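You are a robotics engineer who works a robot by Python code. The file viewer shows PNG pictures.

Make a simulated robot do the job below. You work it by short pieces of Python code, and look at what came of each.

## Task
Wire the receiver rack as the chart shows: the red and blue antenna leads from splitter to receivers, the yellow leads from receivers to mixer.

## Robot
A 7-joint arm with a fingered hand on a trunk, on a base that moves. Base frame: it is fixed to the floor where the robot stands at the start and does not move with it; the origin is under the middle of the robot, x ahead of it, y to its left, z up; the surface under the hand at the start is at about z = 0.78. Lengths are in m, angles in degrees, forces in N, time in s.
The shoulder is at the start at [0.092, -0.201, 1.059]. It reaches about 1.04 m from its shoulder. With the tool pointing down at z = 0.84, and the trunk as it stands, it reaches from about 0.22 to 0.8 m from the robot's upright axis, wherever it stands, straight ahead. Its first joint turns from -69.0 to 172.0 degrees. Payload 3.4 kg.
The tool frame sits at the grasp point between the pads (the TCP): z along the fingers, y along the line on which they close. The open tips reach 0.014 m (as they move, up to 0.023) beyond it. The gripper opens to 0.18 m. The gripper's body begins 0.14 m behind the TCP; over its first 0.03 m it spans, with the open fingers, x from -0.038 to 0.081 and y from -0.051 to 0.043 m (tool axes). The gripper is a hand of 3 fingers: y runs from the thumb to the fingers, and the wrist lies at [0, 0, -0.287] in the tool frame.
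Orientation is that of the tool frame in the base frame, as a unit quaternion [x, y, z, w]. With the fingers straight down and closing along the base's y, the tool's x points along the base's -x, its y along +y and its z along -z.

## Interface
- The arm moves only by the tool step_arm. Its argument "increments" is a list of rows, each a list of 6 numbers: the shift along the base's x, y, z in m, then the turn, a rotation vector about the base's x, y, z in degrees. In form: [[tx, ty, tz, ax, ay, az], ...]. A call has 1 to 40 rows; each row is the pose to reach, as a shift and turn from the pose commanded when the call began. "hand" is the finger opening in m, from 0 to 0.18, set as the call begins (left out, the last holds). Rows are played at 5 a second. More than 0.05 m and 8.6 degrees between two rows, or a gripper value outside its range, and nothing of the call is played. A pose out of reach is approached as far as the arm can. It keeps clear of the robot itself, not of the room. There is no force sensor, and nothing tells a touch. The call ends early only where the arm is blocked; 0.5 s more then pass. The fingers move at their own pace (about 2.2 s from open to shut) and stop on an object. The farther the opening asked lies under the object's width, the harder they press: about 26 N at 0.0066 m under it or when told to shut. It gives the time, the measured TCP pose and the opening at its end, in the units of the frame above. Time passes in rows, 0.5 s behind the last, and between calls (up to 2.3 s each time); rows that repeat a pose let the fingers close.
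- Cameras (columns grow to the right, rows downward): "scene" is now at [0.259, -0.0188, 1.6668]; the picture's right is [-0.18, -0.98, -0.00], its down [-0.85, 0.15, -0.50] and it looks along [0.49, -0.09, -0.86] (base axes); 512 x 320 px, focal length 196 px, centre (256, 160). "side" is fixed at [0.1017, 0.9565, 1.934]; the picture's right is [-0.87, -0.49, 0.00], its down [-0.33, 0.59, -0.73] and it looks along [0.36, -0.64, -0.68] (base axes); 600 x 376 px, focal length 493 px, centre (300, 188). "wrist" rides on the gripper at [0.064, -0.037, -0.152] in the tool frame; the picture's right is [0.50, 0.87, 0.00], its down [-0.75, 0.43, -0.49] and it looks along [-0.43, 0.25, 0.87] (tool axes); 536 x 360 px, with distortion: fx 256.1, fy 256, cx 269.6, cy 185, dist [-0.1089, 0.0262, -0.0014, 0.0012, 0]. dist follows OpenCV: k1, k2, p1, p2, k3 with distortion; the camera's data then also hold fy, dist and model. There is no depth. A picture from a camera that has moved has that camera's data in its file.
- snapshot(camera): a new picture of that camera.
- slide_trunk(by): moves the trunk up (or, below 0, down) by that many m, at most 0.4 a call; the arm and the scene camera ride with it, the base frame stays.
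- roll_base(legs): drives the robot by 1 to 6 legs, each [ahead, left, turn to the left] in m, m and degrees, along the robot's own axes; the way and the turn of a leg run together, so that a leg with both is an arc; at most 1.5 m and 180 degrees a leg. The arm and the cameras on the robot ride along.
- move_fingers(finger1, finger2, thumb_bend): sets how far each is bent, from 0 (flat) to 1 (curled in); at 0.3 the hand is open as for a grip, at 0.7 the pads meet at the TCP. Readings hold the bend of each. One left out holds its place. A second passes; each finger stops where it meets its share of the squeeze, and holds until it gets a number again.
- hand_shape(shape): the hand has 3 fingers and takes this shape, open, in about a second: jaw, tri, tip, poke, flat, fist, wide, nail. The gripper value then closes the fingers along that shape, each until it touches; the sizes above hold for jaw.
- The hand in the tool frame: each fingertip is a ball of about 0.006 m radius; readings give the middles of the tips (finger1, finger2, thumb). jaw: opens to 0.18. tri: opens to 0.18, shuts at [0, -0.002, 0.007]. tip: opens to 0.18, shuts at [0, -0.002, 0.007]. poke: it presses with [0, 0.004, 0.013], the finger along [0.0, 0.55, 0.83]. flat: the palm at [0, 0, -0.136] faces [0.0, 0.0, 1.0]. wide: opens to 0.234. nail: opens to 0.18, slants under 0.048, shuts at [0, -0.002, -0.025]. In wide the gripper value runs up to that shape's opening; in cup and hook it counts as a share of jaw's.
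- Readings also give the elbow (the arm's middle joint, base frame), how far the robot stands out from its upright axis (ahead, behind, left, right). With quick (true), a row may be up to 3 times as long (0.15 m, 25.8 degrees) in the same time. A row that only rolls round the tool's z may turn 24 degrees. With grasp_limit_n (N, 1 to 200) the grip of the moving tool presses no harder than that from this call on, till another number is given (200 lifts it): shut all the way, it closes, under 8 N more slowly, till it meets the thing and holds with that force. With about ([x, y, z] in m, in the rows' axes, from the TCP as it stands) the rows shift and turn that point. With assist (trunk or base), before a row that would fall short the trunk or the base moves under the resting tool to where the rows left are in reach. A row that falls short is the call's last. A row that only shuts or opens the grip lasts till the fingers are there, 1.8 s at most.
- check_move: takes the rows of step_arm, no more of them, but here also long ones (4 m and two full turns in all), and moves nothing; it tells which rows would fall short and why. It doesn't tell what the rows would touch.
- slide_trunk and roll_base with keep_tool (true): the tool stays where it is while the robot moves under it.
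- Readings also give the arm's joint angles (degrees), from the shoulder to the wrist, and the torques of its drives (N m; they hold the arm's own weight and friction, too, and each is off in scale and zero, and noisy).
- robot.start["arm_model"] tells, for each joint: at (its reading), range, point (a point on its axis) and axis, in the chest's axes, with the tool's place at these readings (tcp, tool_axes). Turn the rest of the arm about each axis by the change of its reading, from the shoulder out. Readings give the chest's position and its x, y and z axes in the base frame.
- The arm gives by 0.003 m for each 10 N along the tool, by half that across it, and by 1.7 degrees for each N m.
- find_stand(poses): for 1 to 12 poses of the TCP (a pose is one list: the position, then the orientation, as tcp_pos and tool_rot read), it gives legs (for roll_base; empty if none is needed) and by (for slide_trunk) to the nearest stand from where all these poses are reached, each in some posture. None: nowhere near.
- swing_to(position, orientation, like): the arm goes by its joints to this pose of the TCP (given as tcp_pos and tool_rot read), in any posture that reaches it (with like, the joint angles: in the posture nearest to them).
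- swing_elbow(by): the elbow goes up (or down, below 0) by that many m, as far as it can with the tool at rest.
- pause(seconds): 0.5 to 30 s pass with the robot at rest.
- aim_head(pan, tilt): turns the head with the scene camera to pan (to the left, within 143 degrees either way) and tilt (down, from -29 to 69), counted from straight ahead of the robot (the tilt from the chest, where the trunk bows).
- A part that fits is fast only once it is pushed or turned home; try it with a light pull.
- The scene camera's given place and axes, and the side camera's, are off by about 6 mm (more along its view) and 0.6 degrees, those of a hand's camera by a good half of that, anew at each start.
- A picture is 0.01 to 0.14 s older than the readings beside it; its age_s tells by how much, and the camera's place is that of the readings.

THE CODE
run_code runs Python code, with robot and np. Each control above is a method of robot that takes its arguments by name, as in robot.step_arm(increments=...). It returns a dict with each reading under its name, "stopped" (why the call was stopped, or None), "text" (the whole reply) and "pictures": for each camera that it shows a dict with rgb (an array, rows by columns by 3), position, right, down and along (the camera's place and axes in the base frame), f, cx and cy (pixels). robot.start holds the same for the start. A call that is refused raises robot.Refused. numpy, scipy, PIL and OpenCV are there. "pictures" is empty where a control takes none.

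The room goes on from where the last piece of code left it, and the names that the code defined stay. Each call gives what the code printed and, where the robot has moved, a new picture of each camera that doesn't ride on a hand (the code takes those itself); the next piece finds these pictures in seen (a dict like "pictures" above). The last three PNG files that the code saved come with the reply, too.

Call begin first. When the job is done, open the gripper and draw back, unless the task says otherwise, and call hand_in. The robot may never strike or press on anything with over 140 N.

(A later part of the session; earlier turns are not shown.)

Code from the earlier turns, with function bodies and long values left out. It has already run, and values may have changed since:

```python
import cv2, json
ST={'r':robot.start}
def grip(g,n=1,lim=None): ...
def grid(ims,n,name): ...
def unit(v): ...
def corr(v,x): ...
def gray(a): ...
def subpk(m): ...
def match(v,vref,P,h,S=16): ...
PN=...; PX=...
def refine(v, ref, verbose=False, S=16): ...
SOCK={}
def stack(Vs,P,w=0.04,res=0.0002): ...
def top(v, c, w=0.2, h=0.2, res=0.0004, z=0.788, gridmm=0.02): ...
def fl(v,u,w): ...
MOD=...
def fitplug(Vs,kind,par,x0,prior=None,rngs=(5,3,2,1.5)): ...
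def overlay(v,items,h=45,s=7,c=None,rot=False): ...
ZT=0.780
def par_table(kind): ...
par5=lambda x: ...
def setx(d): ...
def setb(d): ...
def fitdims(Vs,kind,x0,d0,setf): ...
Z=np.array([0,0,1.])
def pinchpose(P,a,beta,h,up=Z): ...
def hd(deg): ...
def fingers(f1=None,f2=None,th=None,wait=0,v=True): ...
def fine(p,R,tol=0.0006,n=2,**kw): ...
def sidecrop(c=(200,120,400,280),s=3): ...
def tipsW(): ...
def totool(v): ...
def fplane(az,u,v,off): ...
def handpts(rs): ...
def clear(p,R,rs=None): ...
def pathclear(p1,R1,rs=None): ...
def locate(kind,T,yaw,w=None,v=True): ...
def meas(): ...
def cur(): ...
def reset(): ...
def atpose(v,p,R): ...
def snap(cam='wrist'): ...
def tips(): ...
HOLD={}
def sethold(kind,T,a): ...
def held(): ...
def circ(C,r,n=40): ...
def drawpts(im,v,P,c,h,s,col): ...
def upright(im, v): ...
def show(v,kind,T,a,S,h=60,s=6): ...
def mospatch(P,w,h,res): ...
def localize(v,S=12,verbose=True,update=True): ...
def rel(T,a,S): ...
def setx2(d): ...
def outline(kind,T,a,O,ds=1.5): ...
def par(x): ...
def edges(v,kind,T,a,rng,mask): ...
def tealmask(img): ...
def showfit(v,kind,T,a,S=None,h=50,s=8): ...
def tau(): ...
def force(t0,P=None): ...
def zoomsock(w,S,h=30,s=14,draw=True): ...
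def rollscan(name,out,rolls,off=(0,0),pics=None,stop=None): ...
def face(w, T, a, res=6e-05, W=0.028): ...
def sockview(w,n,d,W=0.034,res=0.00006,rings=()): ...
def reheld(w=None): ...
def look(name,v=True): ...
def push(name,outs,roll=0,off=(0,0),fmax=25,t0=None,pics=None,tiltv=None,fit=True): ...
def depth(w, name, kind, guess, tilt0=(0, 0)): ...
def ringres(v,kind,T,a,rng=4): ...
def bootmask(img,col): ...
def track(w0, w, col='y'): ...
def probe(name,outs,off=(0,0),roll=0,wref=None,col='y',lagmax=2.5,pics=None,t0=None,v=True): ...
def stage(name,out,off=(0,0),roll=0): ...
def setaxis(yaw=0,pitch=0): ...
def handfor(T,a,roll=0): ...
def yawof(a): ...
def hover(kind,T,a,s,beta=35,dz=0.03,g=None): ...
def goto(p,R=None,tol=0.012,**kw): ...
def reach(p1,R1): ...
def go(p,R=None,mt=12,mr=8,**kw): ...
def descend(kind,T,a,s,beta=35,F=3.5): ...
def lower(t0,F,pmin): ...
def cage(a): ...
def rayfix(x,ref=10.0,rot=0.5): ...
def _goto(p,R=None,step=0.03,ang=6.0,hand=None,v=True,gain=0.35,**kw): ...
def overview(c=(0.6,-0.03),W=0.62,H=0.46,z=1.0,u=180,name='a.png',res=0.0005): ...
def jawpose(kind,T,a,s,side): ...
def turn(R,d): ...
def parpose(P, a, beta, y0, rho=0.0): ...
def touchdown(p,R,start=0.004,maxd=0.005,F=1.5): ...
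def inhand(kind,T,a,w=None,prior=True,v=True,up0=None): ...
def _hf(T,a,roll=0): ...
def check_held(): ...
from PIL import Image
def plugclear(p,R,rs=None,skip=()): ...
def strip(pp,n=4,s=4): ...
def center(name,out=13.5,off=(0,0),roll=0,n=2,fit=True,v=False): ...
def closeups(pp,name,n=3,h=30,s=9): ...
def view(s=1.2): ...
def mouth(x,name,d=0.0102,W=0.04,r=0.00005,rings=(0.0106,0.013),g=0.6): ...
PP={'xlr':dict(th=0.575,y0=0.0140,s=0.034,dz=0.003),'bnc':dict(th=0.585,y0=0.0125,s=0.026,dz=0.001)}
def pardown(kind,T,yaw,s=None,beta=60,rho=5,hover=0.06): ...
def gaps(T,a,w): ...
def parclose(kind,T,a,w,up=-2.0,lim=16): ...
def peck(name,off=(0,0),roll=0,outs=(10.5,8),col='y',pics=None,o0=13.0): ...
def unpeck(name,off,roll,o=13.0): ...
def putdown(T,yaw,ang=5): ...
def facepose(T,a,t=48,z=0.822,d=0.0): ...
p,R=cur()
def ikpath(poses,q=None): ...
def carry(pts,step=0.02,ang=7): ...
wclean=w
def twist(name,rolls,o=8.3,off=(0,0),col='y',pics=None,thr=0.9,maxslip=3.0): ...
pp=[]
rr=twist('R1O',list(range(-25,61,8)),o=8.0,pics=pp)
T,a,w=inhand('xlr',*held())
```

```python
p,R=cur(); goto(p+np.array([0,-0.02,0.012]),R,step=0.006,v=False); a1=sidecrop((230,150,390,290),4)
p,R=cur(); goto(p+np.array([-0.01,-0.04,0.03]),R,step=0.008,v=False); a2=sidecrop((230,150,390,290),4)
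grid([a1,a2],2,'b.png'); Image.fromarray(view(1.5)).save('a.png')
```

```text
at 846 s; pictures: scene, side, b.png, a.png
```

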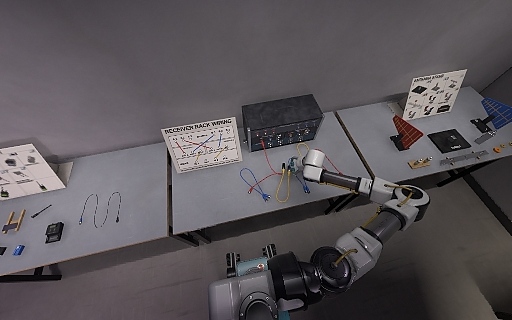

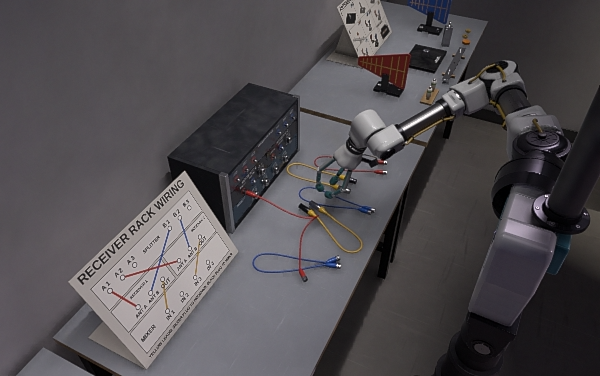

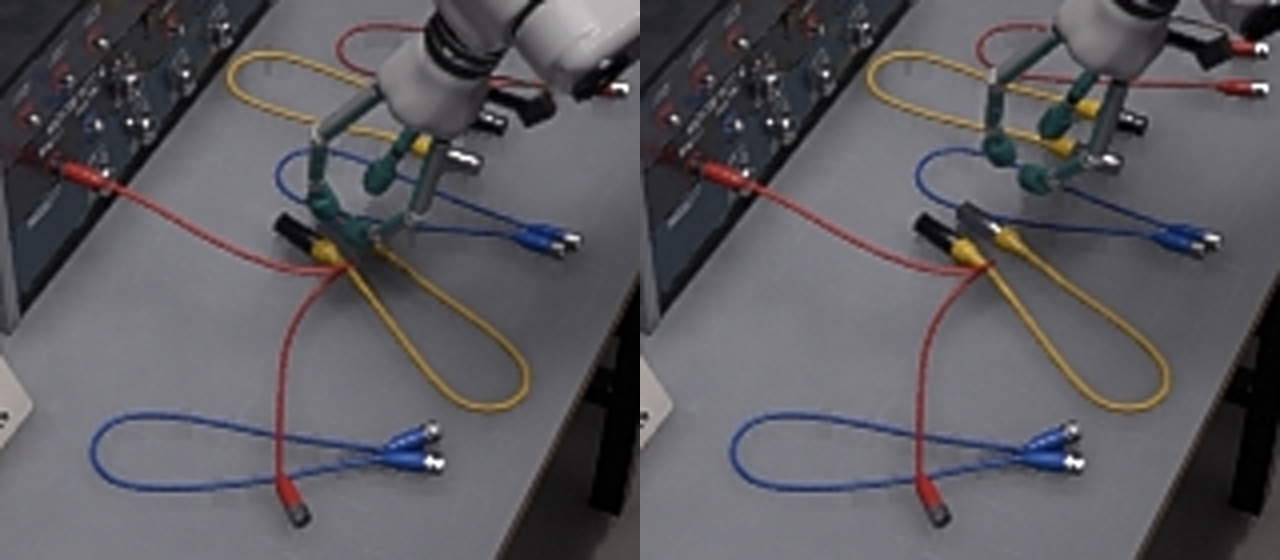

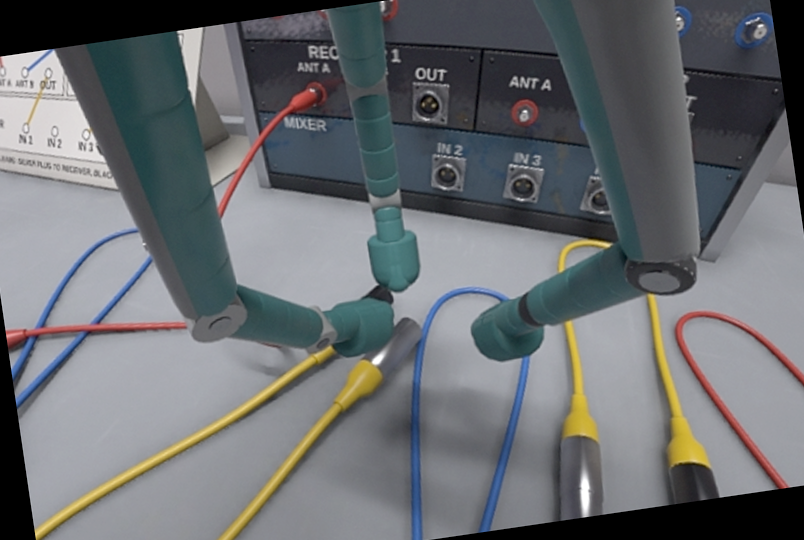

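```python
p,R=cur(); goto(p+Z*0.05,R,step=0.015,v=False)
w=overview((0.60,-0.03),0.4,0.4,0.97,res=0.0004)
```

```text
at 852 s; pictures: scene, side, a.png
```

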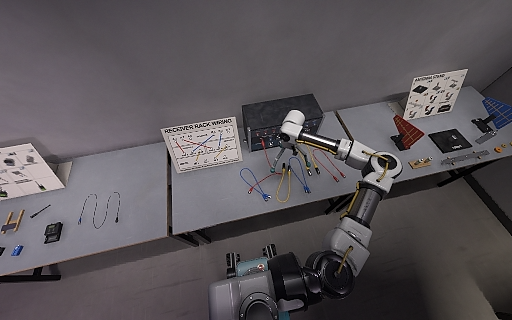

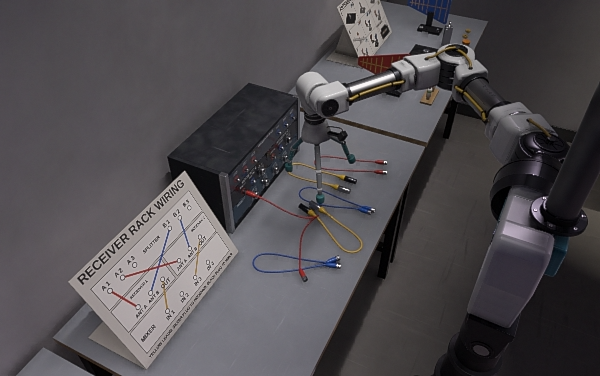

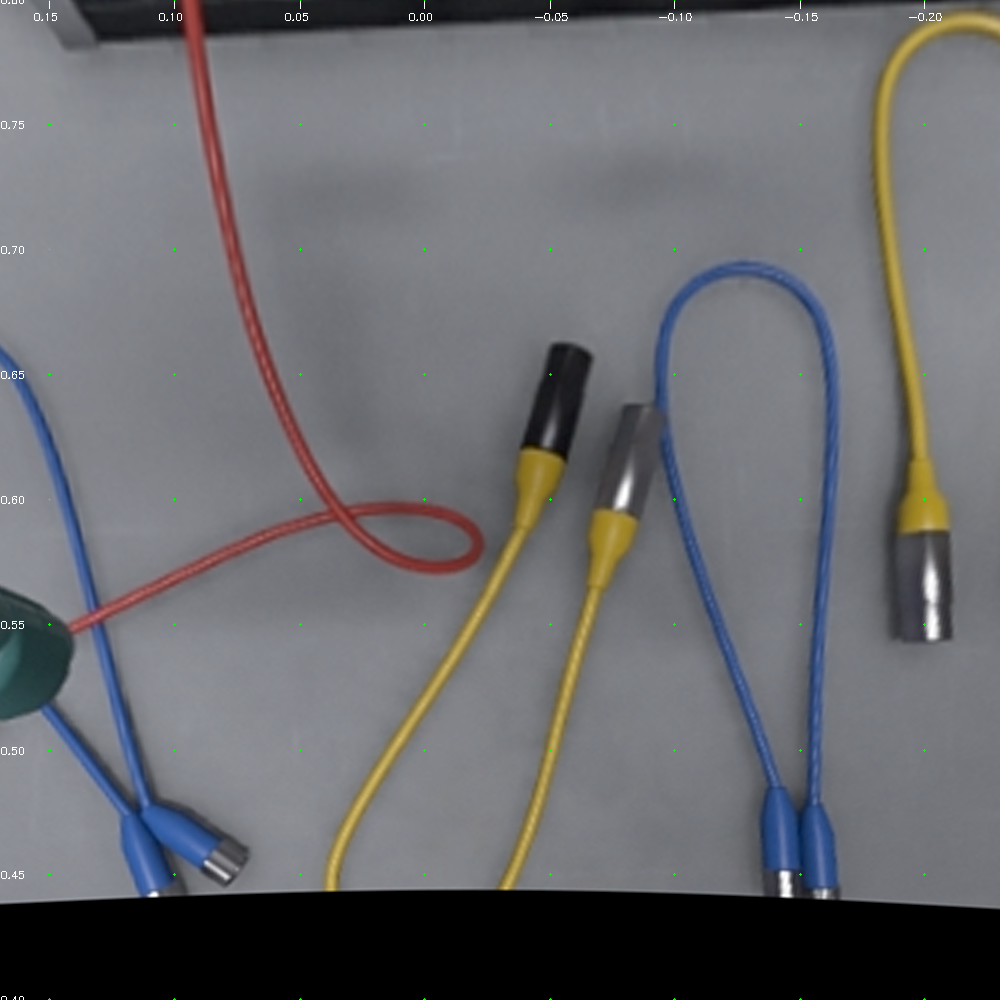

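```python
def pardown(kind,T,yaw,s=None,beta=60,rho=5,hover=0.06,th=None,bias=0.0):
    c=PP[kind]; s=s or c['s']
    fingers(0.705,0.705,th or c['th'],wait=1.0)
    tt=np.array(ST['r']['fingertips']); y0=min(-(tt[:2,1].mean()+tt[2,1])/2,c['y0']+0.001)+bias
    a=hd(yaw); T=np.array([T[0],T[1],ZT+MOD[kind]['R']/1000])
    p,R=parpose(T-a*s,a,beta,y0,rho)
    go(p+Z*hover,R,v=False,step=0.02); go(p+Z*0.032,R,step=0.012,v=False)
    T,a,w=locate(kind,T,yaw)
    p,R=parpose(T-a*s,a,beta,y0,rho); goto(p+Z*0.020,R,step=0.006,v=False)
    T,a,w=locate(kind,T,yawof(a))
    p,R=parpose(T-a*s+Z*(0.0015 if kind=='bnc' else -0.0005),a,beta,y0,rho)
    pd=touchdown(p,R); goto(pd+Z*c['dz'],R,gain=0,v=False)
    T,a,w=locate(kind,T,yawof(a)); gaps(T,a,w)
    return T,a,w
T,a,w=locate('xlr',(0.66,-0.058),-16,w)
T,a,w=pardown('xlr',T,yawof(a),beta=63,th=0.595,s=0.033)
Image.fromarray(showfit(w,'xlr',T,a,None,70,5)).save('b.png')
```

```text
xlr tip [ 0.6577 -0.0584  0.7895] yaw -15.2 e 0.20
bend [0.7, 0.7, 0.59] tips mm [[6.1, 3.1, 8.3], [-5.2, 2.9, 8.3], [0.8, -31.1, 6.0]] gap 0.02 
xlr tip [ 0.657  -0.0583  0.7895] yaw -15.5 e 0.29
xlr tip [ 0.6557 -0.0576  0.7895] yaw -15.9 e 0.28
touch at dz 3.0 F -0.9 [False False  True] [[6.1, 3.1, 8.3], [-5.2, 2.9, 8.3], [-0.1, -30.7, 8.3]]
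xlr tip [ 0.6561 -0.0586  0.7895] yaw -16.4 e 0.30
tips rel. plug (s,right,up): [[38.6, -18.0, 2.1], [28.5, -17.4, 7.2], [32.8, 15.9, 1.9]]
at 861 s; pictures: scene, side, b.png
```

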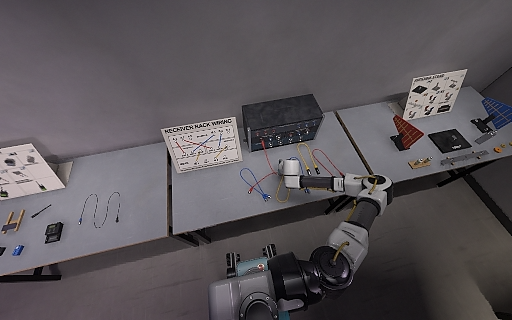

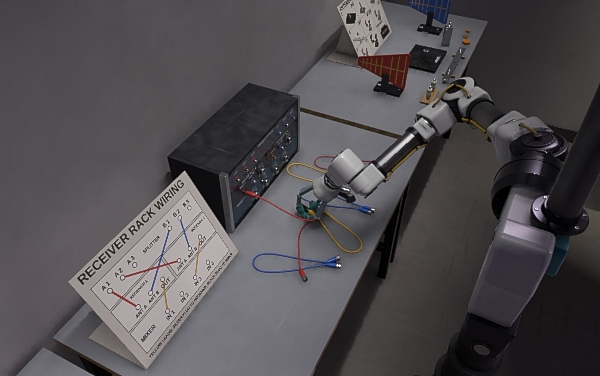

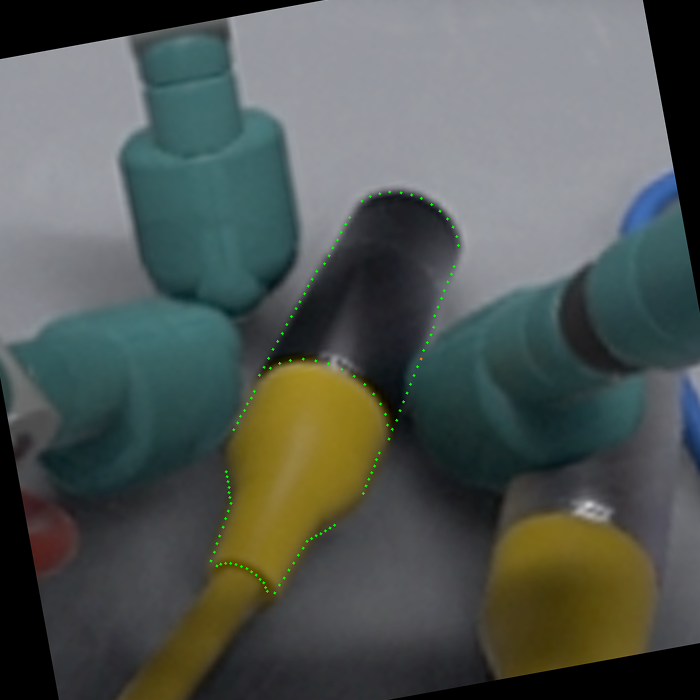

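```python
p,R=cur(); rt=unit(np.cross(a,Z)); goto(p+rt*0.002-Z*0.0022,R,gain=0,v=False)
T,a,w=locate('xlr',T,yawof(a))
T,a,w=parclose('xlr',T,a,w,up=-1.0,lim=16)
Image.fromarray(showfit(w,'xlr',T,a,None,60,6)).save('b.png')
```

```text
xlr tip [ 0.6555 -0.0588  0.7895] yaw -16.4 e 0.25
tips rel. plug (s,right,up): [[38.2, -16.3, -0.1], [28.1, -15.8, 5.0], [32.3, 17.5, -0.3]]
shift right 0.5 up -0.1
xlr tip [ 0.656  -0.0592  0.7895] yaw -16.5 e 0.25
tips rel. plug (s,right,up): [[38.5, -16.2, -0.3], [28.4, -15.7, 4.8], [32.6, 17.6, -0.4]]
[[3.7, 2.0, 8.1], [-2.3, 2.1, 8.1], [0.1, -23.5, 6.3]]
xlr tip [ 0.6571 -0.057   0.7895] yaw -17.5 e 0.20
moved right -2.9
tips rel. plug (s,right,up): [[37.1, -12.0, 0.9], [31.8, -12.0, 3.6], [34.0, 13.6, 1.9]]
plug tip [ 0.6562 -0.0569  0.8047] yaw -17.3 pitch -0.0 | grip s 33.2 lat -0.4 up -1.4 e 0.24
hold table [-29.1 -11.   24.6] [-0.892 -0.029  0.452]
hold fit   [-28.5 -11.3  23.5] [-0.891 -0.025  0.452] [[3.7, 2.0, 8.1], [-2.3, 2.1, 8.1], [0.1, -23.5, 6.3]]
at 864 s; pictures: scene, side, b.png
```

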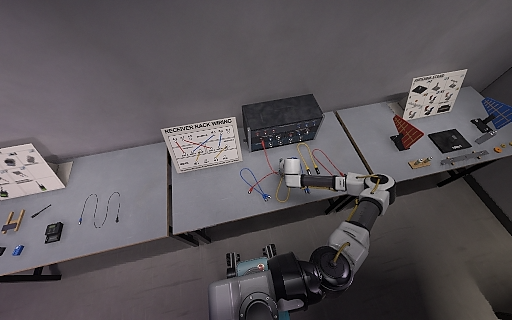

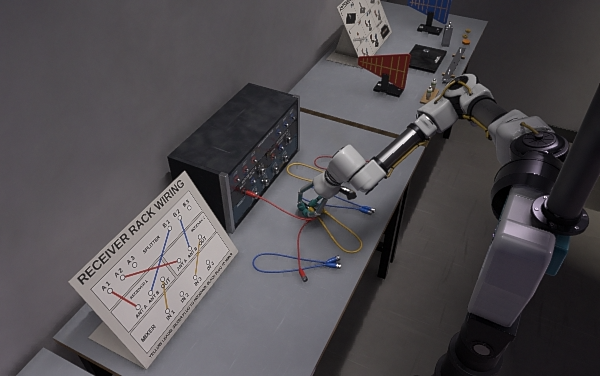

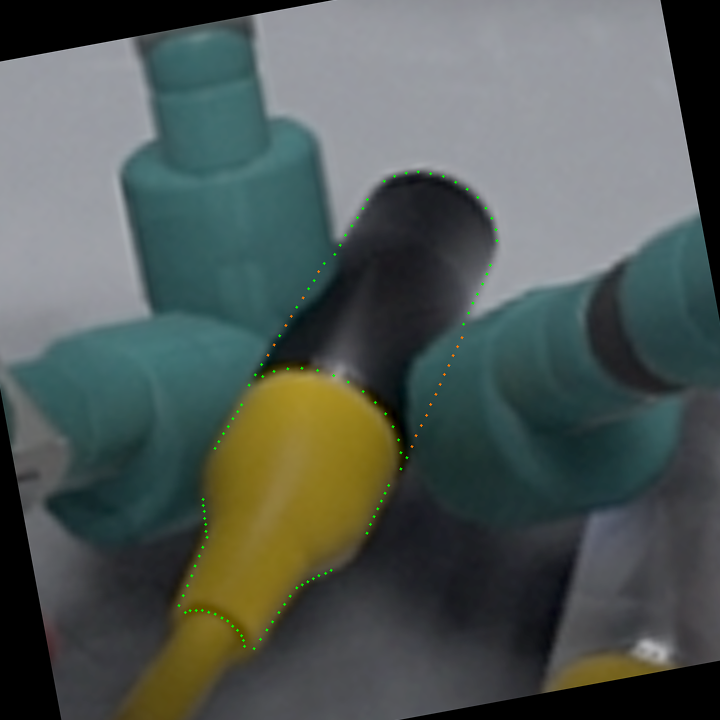

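```python
go(*handfor(np.array([0.69,-0.03,0.812]),PN,0),step=0.012,ang=5,v=False)
T,a,w=inhand('xlr',*held()); sethold('xlr',T,a); print((HOLD['T']*1000).round(1),HOLD['a'].round(3),tips()); wclean=w
w=stage('IN1',35,roll=-5); print(track(wclean,w),plugclear(*handfor(SOCK['IN1']-PN*0.008,PN,-8)))
pp=[]
rr=twist('IN1',list(range(-8,29,4)),o=8.5,off=(0.2,0.4),pics=pp); print(rr,tips())
if rr[0]!='in': unpeck('IN1',(0,0),rr[1],o=14)
grid([mouth(x,'IN1',r=0.00011) for x in pp],4,'a.png')
```

```text
plug tip [ 0.6894 -0.0299  0.8123] yaw 2.7 pitch 0.1 | grip s 33.0 lat -0.4 up -1.3 e 0.24
[-28.4 -11.2  23.2] [-0.892 -0.023  0.451] [[3.7, 2.0, 8.1], [-2.3, 2.1, 8.1], [0.1, -23.5, 6.3]]
[-0.1012  0.0499] {'R1A': (np.float64(9.7), 16)}
roll -8 out 10.6 hand (10.4,1.0,-0.9) slip [ 0.2 -0.1]
roll -4 out 10.6 hand (10.3,0.7,-0.8) slip [ 0.3 -0.2]
roll 0 out 11.1 hand (10.2,0.9,-1.2) slip [ 0.9 -0. ]
roll 4 out 10.7 hand (9.8,0.3,-0.9) slip [0.9 0. ]
roll 8 out 10.9 hand (9.9,0.1,-0.9) slip [1.  0.2]
roll 12 out 10.7 hand (9.7,0.2,-1.0) slip [1.  0.1]
roll 16 out 10.8 hand (9.7,0.2,-1.0) slip [1.1 0.2]
roll 20 out 10.6 hand (9.8,0.4,-0.5) slip [0.8 0.3]
roll 24 out 11.2 hand (10.0,0.6,-1.1) slip [1.1 0.4]
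roll 28 out 11.0 hand (9.6,0.4,-1.2) slip [1.4 0.5]
('no', 28) [[3.7, 2.0, 8.1], [-2.3, 2.1, 8.1], [0.1, -23.5, 6.3]]
at 878 s; pictures: scene, side, a.png
```

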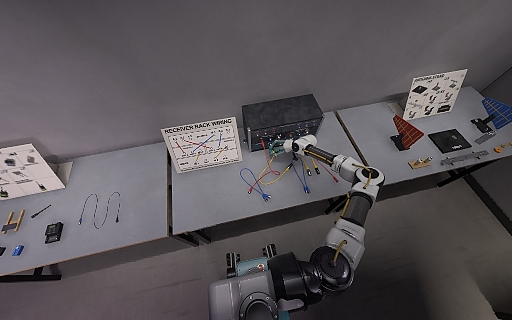

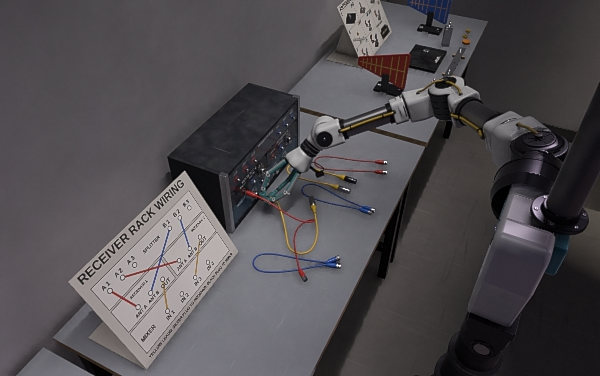

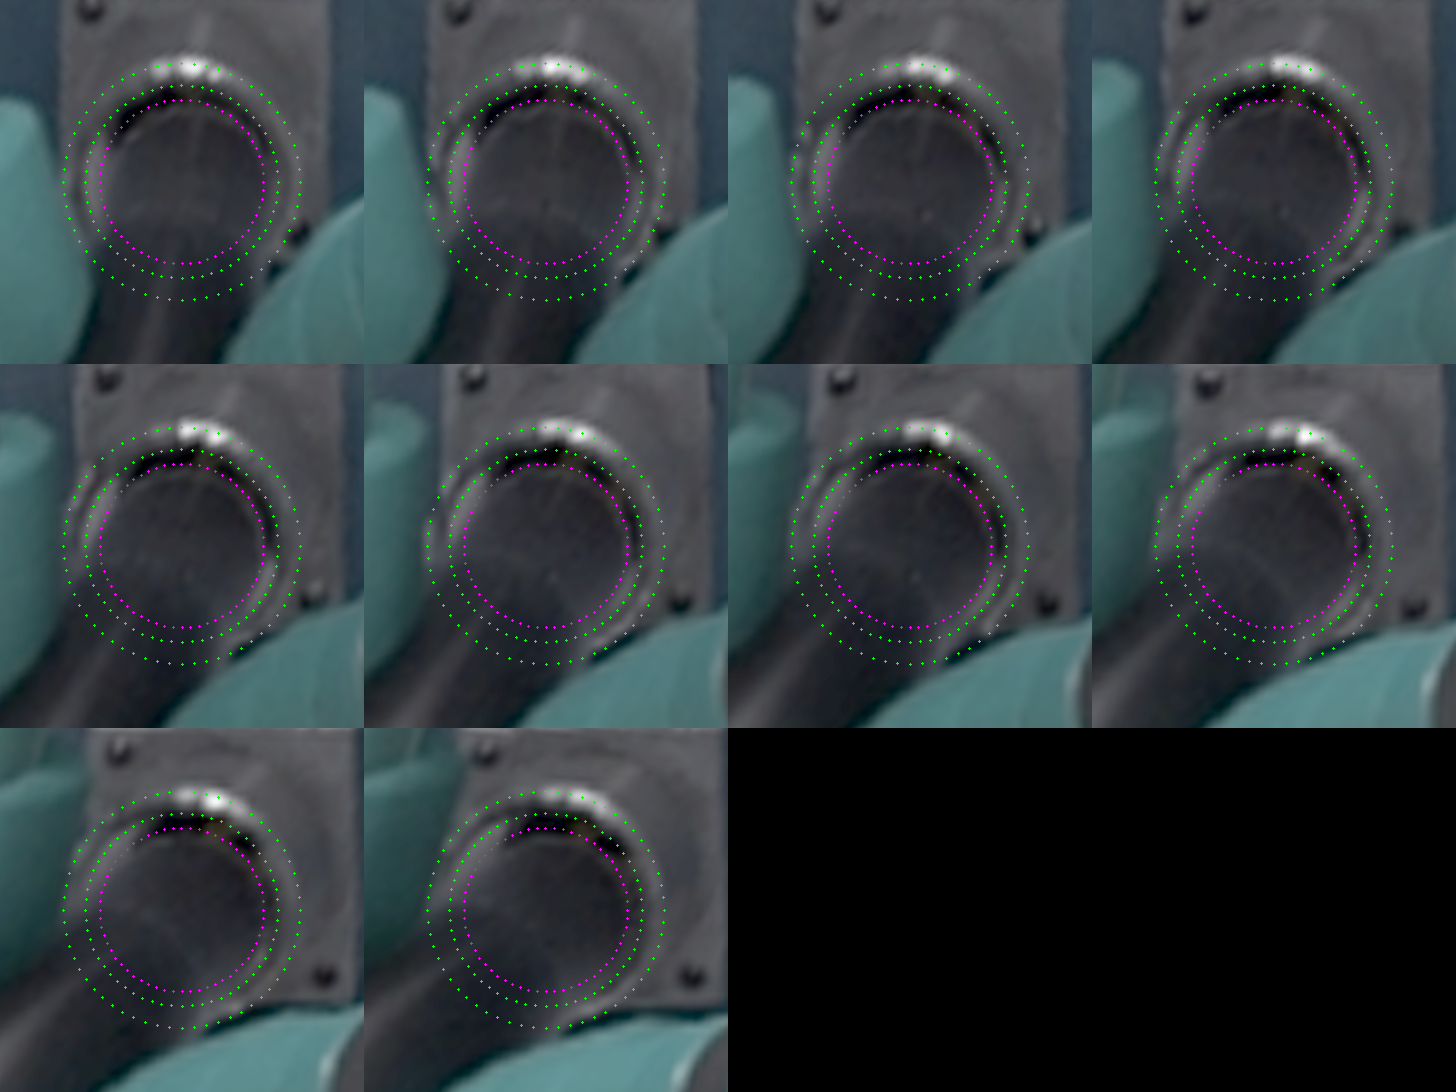

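```python
def state(name,col='y'):
    w=localize(snap(),update=False,verbose=False,S=20); d=w['tcp']+w['R'].apply(HOLD['T'])-SOCK[name]; sl=track(wclean,w,col)
    return w,np.array([-d@PN,d@PX,d[2]])*1000,sl
def at(name,o,off,roll,step=0.004):
    p,R=handfor(SOCK[name]+PX*off[0]/1000+Z*off[1]/1000-PN*o/1000,PN,roll); return goto(p,R,step=step,ang=5,v=False,gain=0.0)
def land(name,target,roll,o=9.3,up=12.5,tol=0.35,n=6,col='y',off=None):
    off=np.array(target if off is None else off,float)
    for i in range(n):
        at(name,up,off,roll); at(name,o,off,roll); w,h,sl=state(name,col); e=h[1:]-target
        print('land off',off.round(1),'hand',h.round(1),'slip',sl.round(1))
        if np.linalg.norm(e)<tol: return off,w,h,sl,True
        off=off-0.7*e
    return off,w,h,sl,False
def twist2(name,rolls,off,o,col='y',pics=None,thr=0.9,maxslip=3.0):
    outs=[]
    for i,roll in enumerate(rolls):
        at(name,o,off,roll); w,h,sl=state(name,col); out=h[0]+sl[0]; outs.append(out)
        print('roll %d out %.1f hand %s slip %s'%(roll,out,h.round(1),sl.round(1)))
        if pics is not None: pics.append(w)
        if out<min(outs[0],10.7)-thr: return 'in',roll
        if not np.abs(sl).max()<maxslip: return 'slip',roll
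    return 'no',roll
w=stage('IN1',13,(0,0.4),20)
off,w,h,sl,ok=land('IN1',np.array([0.1,0.4]),20); pp=[w]
rr=twist2('IN1',list(range(20,-9,-4)),off,8.0,pics=pp); print(rr,tips())
if rr[0]!='in': at('IN1',14,off,rr[1])
grid([mouth(x,'IN1',r=0.00011) for x in pp],5,'a.png')
```

```text
land off [0.1 0.4] hand [10.   0.3 -0.2] slip [1.1 0.4]
land off [-0.1  0.9] hand [ 9.9  0.5 -0.3] slip [1.1 0.4]
land off [-0.3  1.3] hand [10.   0.2  0.3] slip [1.1 0.4]
roll 20 out 10.9 hand [ 9.5 -0.2 -0.1] slip [1.4 0.2]
roll 16 out 10.7 hand [ 9.4  0.2 -0.1] slip [1.3 0.2]
roll 12 out 10.7 hand [ 9.4 -0.1 -0. ] slip [1.3 0.2]
roll 8 out 10.7 hand [9.4 0.2 0.3] slip [1.3 0.1]
roll 4 out 10.6 hand [ 9.4  0.1 -0. ] slip [ 1.2 -0.1]
roll 0 out 10.9 hand [ 9.7  0.4 -0.1] slip [ 1.3 -0.1]
roll -4 out 11.2 hand [ 9.6  0.7 -0. ] slip [ 1.5 -0.1]
roll -8 out 10.8 hand [9.6 0.9 0.1] slip [1.2 0. ]
('no', -8) [[3.7, 2.0, 8.1], [-2.3, 2.1, 8.1], [0.1, -23.5, 6.3]]
at 889 s; pictures: scene, side, a.png
```

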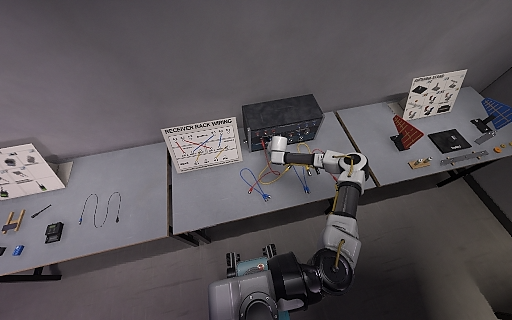

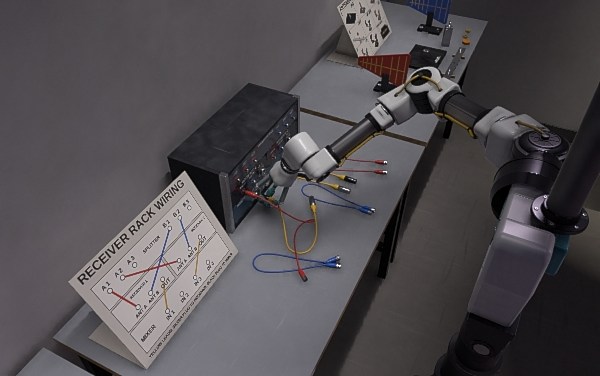

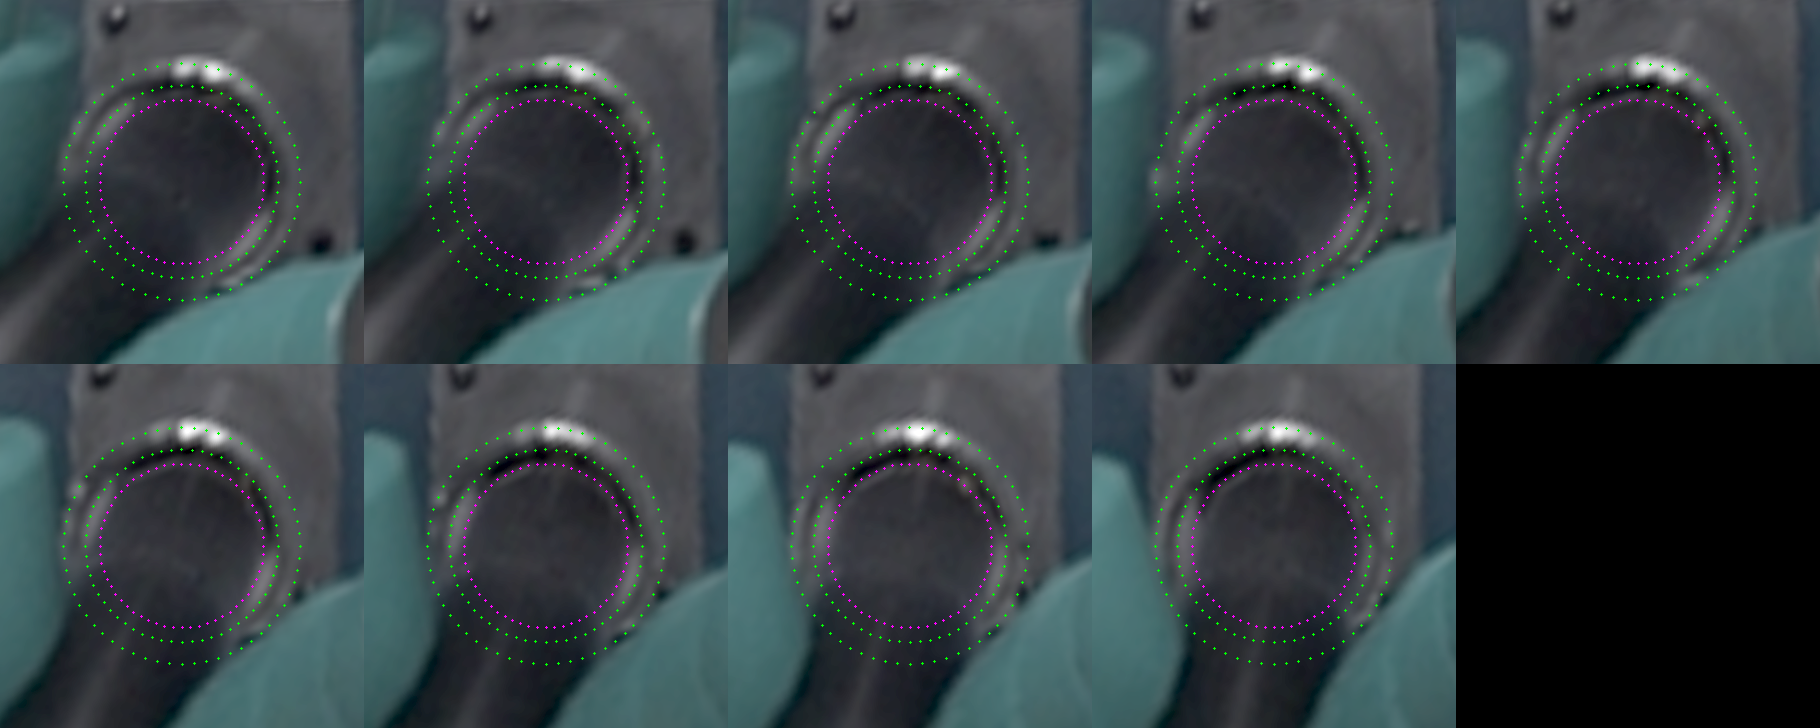

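```python
w=stage('IN1',45,(0,0),8); grip(0.0,4,lim=26)
T,a,w=inhand('xlr',*held()); sethold('xlr',T,a); print((HOLD['T']*1000).round(1),HOLD['a'].round(3),tips(),track(wclean,w)); wclean=w
w=stage('IN1',13,(0,0.4),8)
off,w,h,sl,ok=land('IN1',np.array([0.1,0.4]),8,off=(0,0.9)); pp=[w]
t0=tau()
for o in (5,1.5,-1.5,-4):
    at('IN1',o,off,8); F=force(t0,held()[0]); w,h,sl=state('IN1'); pp.append(w)
    print('cmd',o,'F',F.round(1),'hand',h.round(1),'slip',sl.round(1),'out %.1f'%(h[0]+sl[0]),tips())
    if not np.abs(sl).max()<3.5 or h[0]+sl[0]<8: break
if not h[0]+sl[0]<8: at('IN1',14,off,8)
grid([mouth(x,'IN1',r=0.00009) for x in pp],3,'a.png')
```

```text
plug tip [ 0.7488 -0.0004  0.8259] yaw 1.6 pitch -0.1 | grip s 31.6 lat -0.2 up -1.7 e 0.25
[-27.5 -11.   22.2] [-0.893 -0.036  0.449] [[3.7, 2.0, 8.1], [-3.3, 3.7, 7.5], [-0.4, -22.6, 5.2]] [0.6424 1.0688]
land off [0.  0.9] hand [11.   0.3  0.8] slip [0.5 0.2]
land off [-0.1  0.6] hand [11.   0.4  0.7] slip [0.5 0.3]
land off [-0.3  0.4] hand [11.  -0.1  0.6] slip [0.8 0.2]
cmd 5 F [ 8.7 -0.3 -1.9] hand [10.1  0.4 -0.2] slip [ 1.7 -0.2] out 11.7 [[3.7, 2.0, 8.1], [-2.6, 2.7, 8.0], [0.2, -20.4, 5.4]]
cmd 1.5 F [14.2 -0.2 -1.4] hand [ 9.2  0.6 -1. ] slip [ 2.7 -0.8] out 11.9 [[5.4, 1.7, 8.0], [-0.8, 3.2, 7.9], [0.2, -20.4, 5.4]]
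cmd -1.5 F [18.5 -0.8 -1.1] hand [ 8.1  1.1 -2.8] slip [ 4.4 -2.5] out 12.6 [[5.9, 2.1, 7.7], [-0.1, 2.8, 6.6], [0.2, -20.4, 5.4]]
at 900 s; pictures: scene, side, a.png
```

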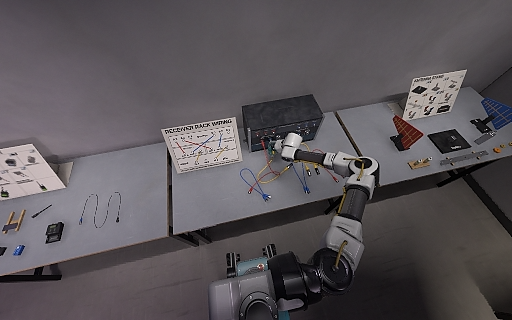

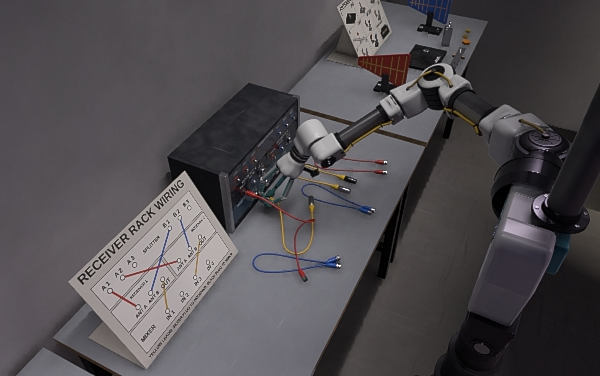

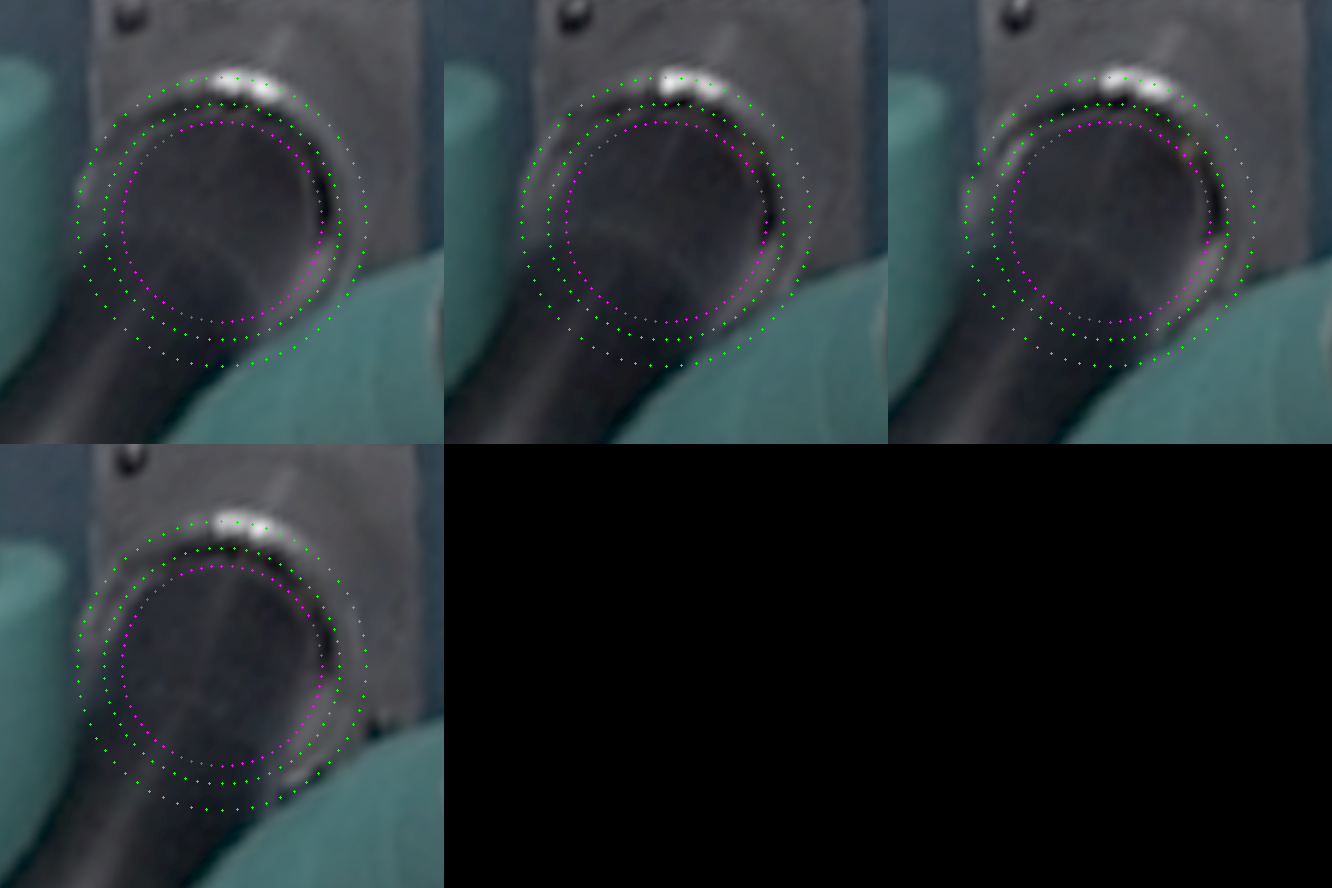

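```python
go(*handfor(np.array([0.72,-0.01,0.815]),PN,3),step=0.01,ang=5,v=False)
grip(0.0,3,lim=16)
T,a,w=inhand('xlr',*held()); sethold('xlr',T,a); T,a,w=inhand('xlr',*held()); sethold('xlr',T,a); print((HOLD['T']*1000).round(1),HOLD['a'].round(3),tips()); wclean=w
grid([showfit(w,'xlr',T,a,None,60,6),cv2.resize(sidecrop((220,150,390,290),4),(720,720))],2,'a.png')
```

```text
plug tip [ 0.7188 -0.0078  0.8144] yaw 7.4 pitch 0.1 | grip s 31.9 lat -0.6 up -2.0 e 0.25
plug tip [ 0.7188 -0.0078  0.8144] yaw 7.4 pitch -0.0 | grip s 31.8 lat -0.6 up -1.9 e 0.26
[-26.1  -8.8  23.2] [-0.887  0.047  0.46 ] [[5.9, 2.1, 7.7], [-1.0, 2.1, 7.1], [-0.1, -23.5, 6.2]]
at 903 s; pictures: scene, side, a.png
```

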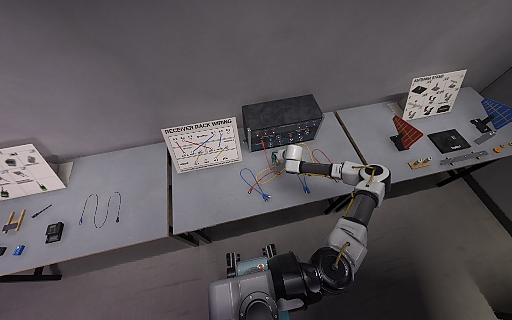

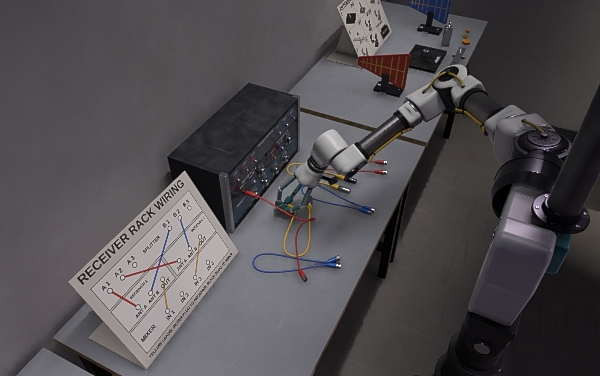

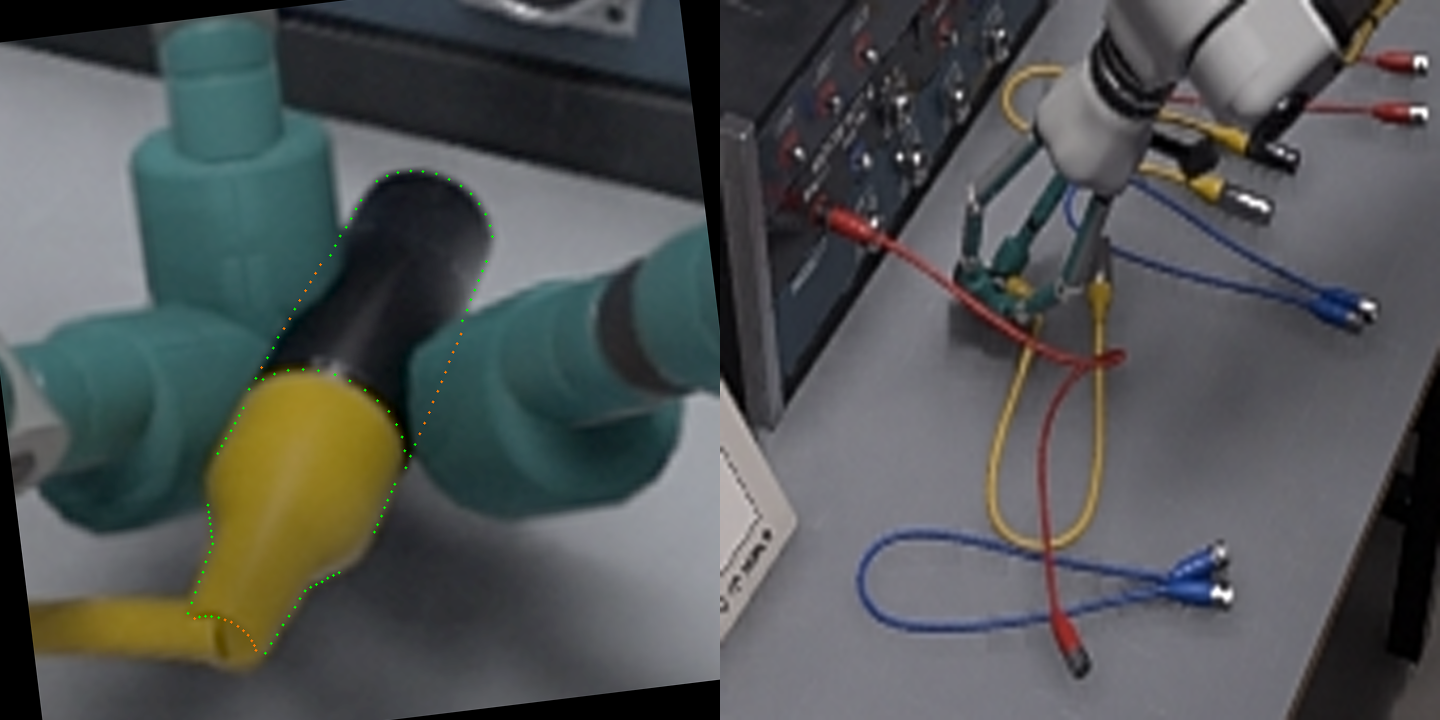

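```python
for roll in (-50,-60,-70,-78):
    p,R=handfor(SOCK['IN1']-PN*0.006,PN,roll); print(roll,clear(p,R),plugclear(p,R))
print(ikpath([handfor(SOCK['IN1']-PN*0.085+PX*0.03,PN,r) for r in (0,-25,-50)]+[handfor(SOCK['IN1']-PN*0.03,PN,-50)]+[handfor(SOCK['IN1']-PN*0.01,PN,r) for r in (-50,-65,-78)]))
```

```text
-50 {'table': (np.float64(22.1), 2), 'rack': (np.float64(16.3), 14), 'chart': np.float64(104.7)} {'R1A': (np.float64(21.2), 17)}
-60 {'table': (np.float64(19.5), 2), 'rack': (np.float64(16.3), 14), 'chart': np.float64(87.2)} {'R1A': (np.float64(28.7), 29)}
-70 {'table': (np.float64(17.3), 2), 'rack': (np.float64(16.3), 14), 'chart': np.float64(71.0)} {'R1A': (np.float64(20.2), 28)}
-78 {'table': (np.float64(14.5), 6), 'rack': (np.float64(16.3), 14), 'chart': np.float64(59.1)} {'R1A': (np.float64(15.4), 27)}
[([82.0, 55.0, -114.0, 105.0, 47.0, -44.0, -17.0], np.float64(0.0001)), ([82.0, 42.0, -120.0, 104.0, 37.0, -69.0, -10.0], np.float64(0.0)), ([80.0, 27.0, -127.0, 94.0, 35.0, -89.0, -10.0], np.float64(0.0)), ([79.0, 19.0, -125.0, 81.0, 39.0, -85.0, -15.0], np.float64(0.0)), ([78.0, 17.0, -125.0, 76.0, 40.0, -83.0, -17.0], np.float64(0.0)), ([74.0, 8.0, -131.0, 64.0, 40.0, -89.0, -21.0], np.float64(0.0)), ([67.0, -1.0, -138.0, 47.0, 40.0, -92.0, -26.0], np.float64(0.0))]
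at 903 s; pictures: none, as the robot has not moved
```

```python
w=stage('R1O',45,(0,0),5); w=stage('R1O',14,(0,0.3),5); w=stage('R1O',13,(0,0.3),5)
off,w,h,sl,ok=land('R1O',np.array([0.0,0.3]),5,o=9.0,n=4); pp=[w]
rr=twist2('R1O',[5,10,0],off,7.5,pics=pp); print(rr,tips())
at('R1O',15,off,rr[1])
grid([mouth(x,'R1O',r=0.00009) for x in pp],4,'a.png')
```

```text
land off [0.  0.3] hand [10.8  0.3  0.5] slip [ 1.4 -0.1]
roll 5 out 12.1 hand [10.6  0.5  0.6] slip [ 1.5 -0.1]
roll 10 out 12.3 hand [10.5  0.5 -0.1] slip [1.8 0. ]
roll 0 out 11.9 hand [10.3  0.5  0.5] slip [ 1.6 -0.3]
('no', 0) [[5.5, 2.5, 9.7], [-0.1, 2.3, 6.8], [-0.1, -23.5, 6.2]]
at 912 s; pictures: scene, side, a.png
```

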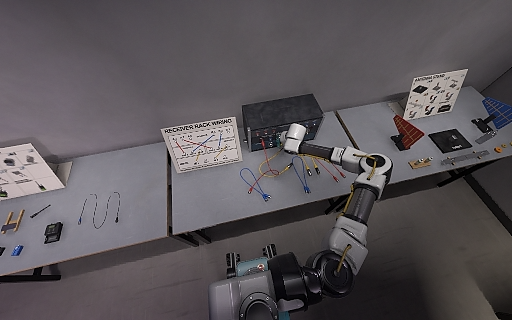

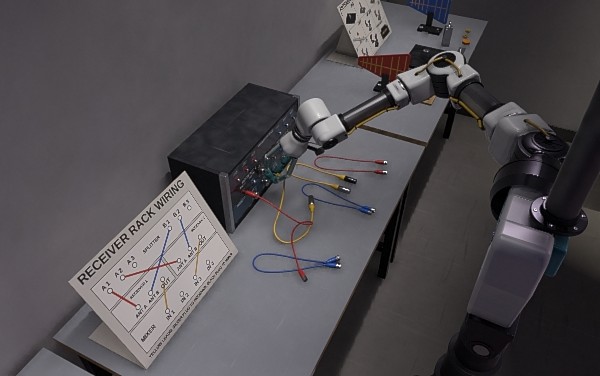

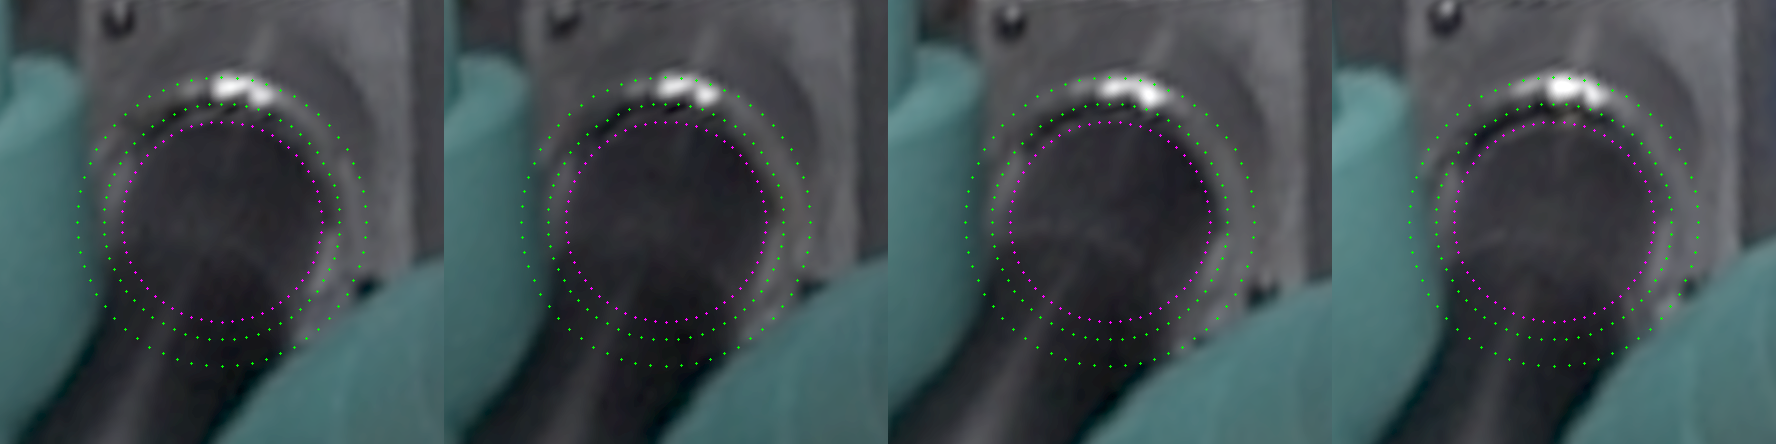

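```python
w=stage('R1O',45,(0,0),0)
go(*handfor(np.array([0.725,-0.005,0.815]),hd(-10),0),step=0.012,ang=5,v=False)
T,a,w=inhand('xlr',*held()); sethold('xlr',T,a); wclean=w
Image.fromarray(view(1.6)).save('a.png'); Image.fromarray(sidecrop((220,150,390,290),4)).save('b.png')
```

```text
plug tip [ 0.7247 -0.0051  0.8146] yaw -9.6 pitch -0.7 | grip s 30.7 lat -0.4 up -1.9 e 0.25
at 916 s; pictures: scene, side, a.png, b.png
```

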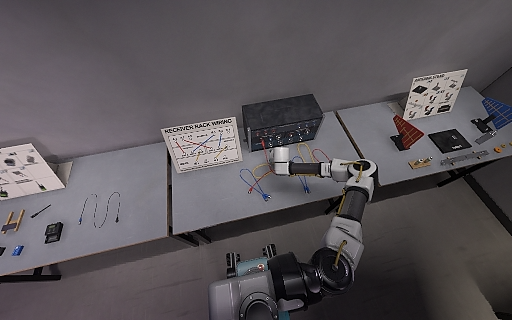

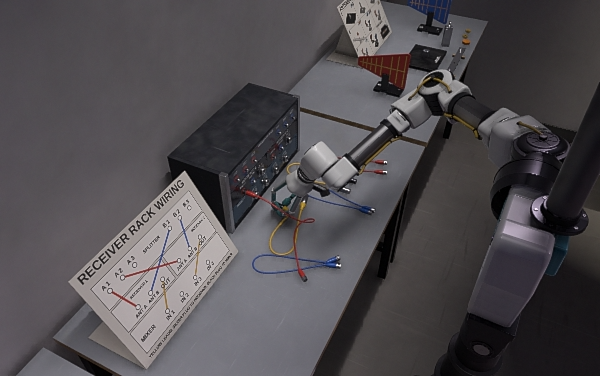

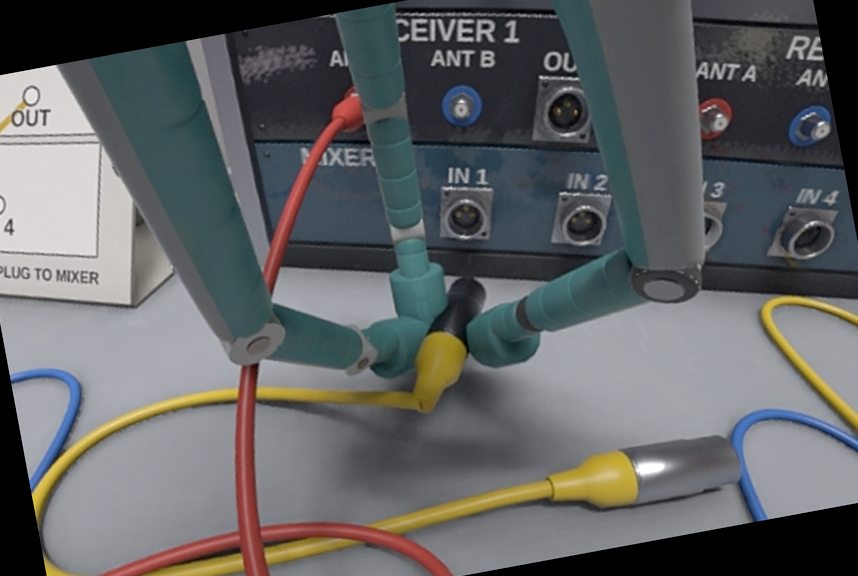

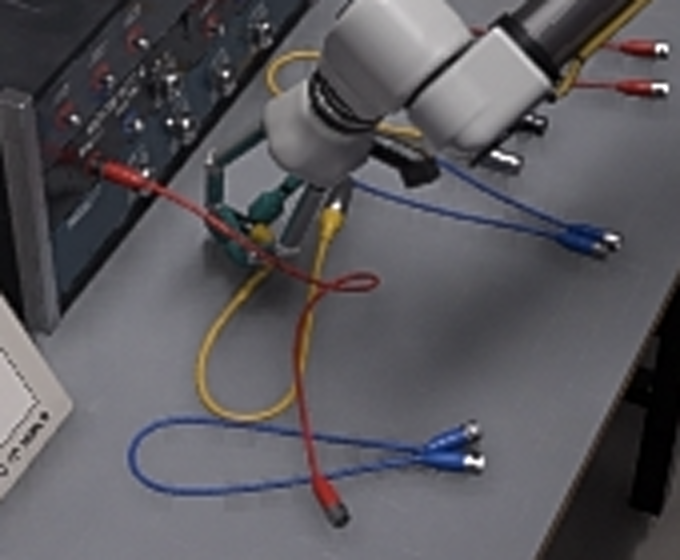

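```python
putdown((0.725,-0.005),-10)
p,R=cur(); goto(p+Z*0.03+np.array([0,-0.03,0]),R,step=0.012,v=False)
p,R=cur(); goto(p+Z*0.06+np.array([-0.03,-0.02,0]),R,step=0.015,v=False)
w=overview((0.64,-0.03),0.4,0.32,0.97,res=0.0004)
```

```text
bend [0.68, 0.68, 0.55] tips mm [[9.0, 5.4, 8.3], [-9.2, 5.0, 5.9], [0.5, -39.8, 7.9]] gap 0.0318
at 927 s; pictures: scene, side, a.png
```

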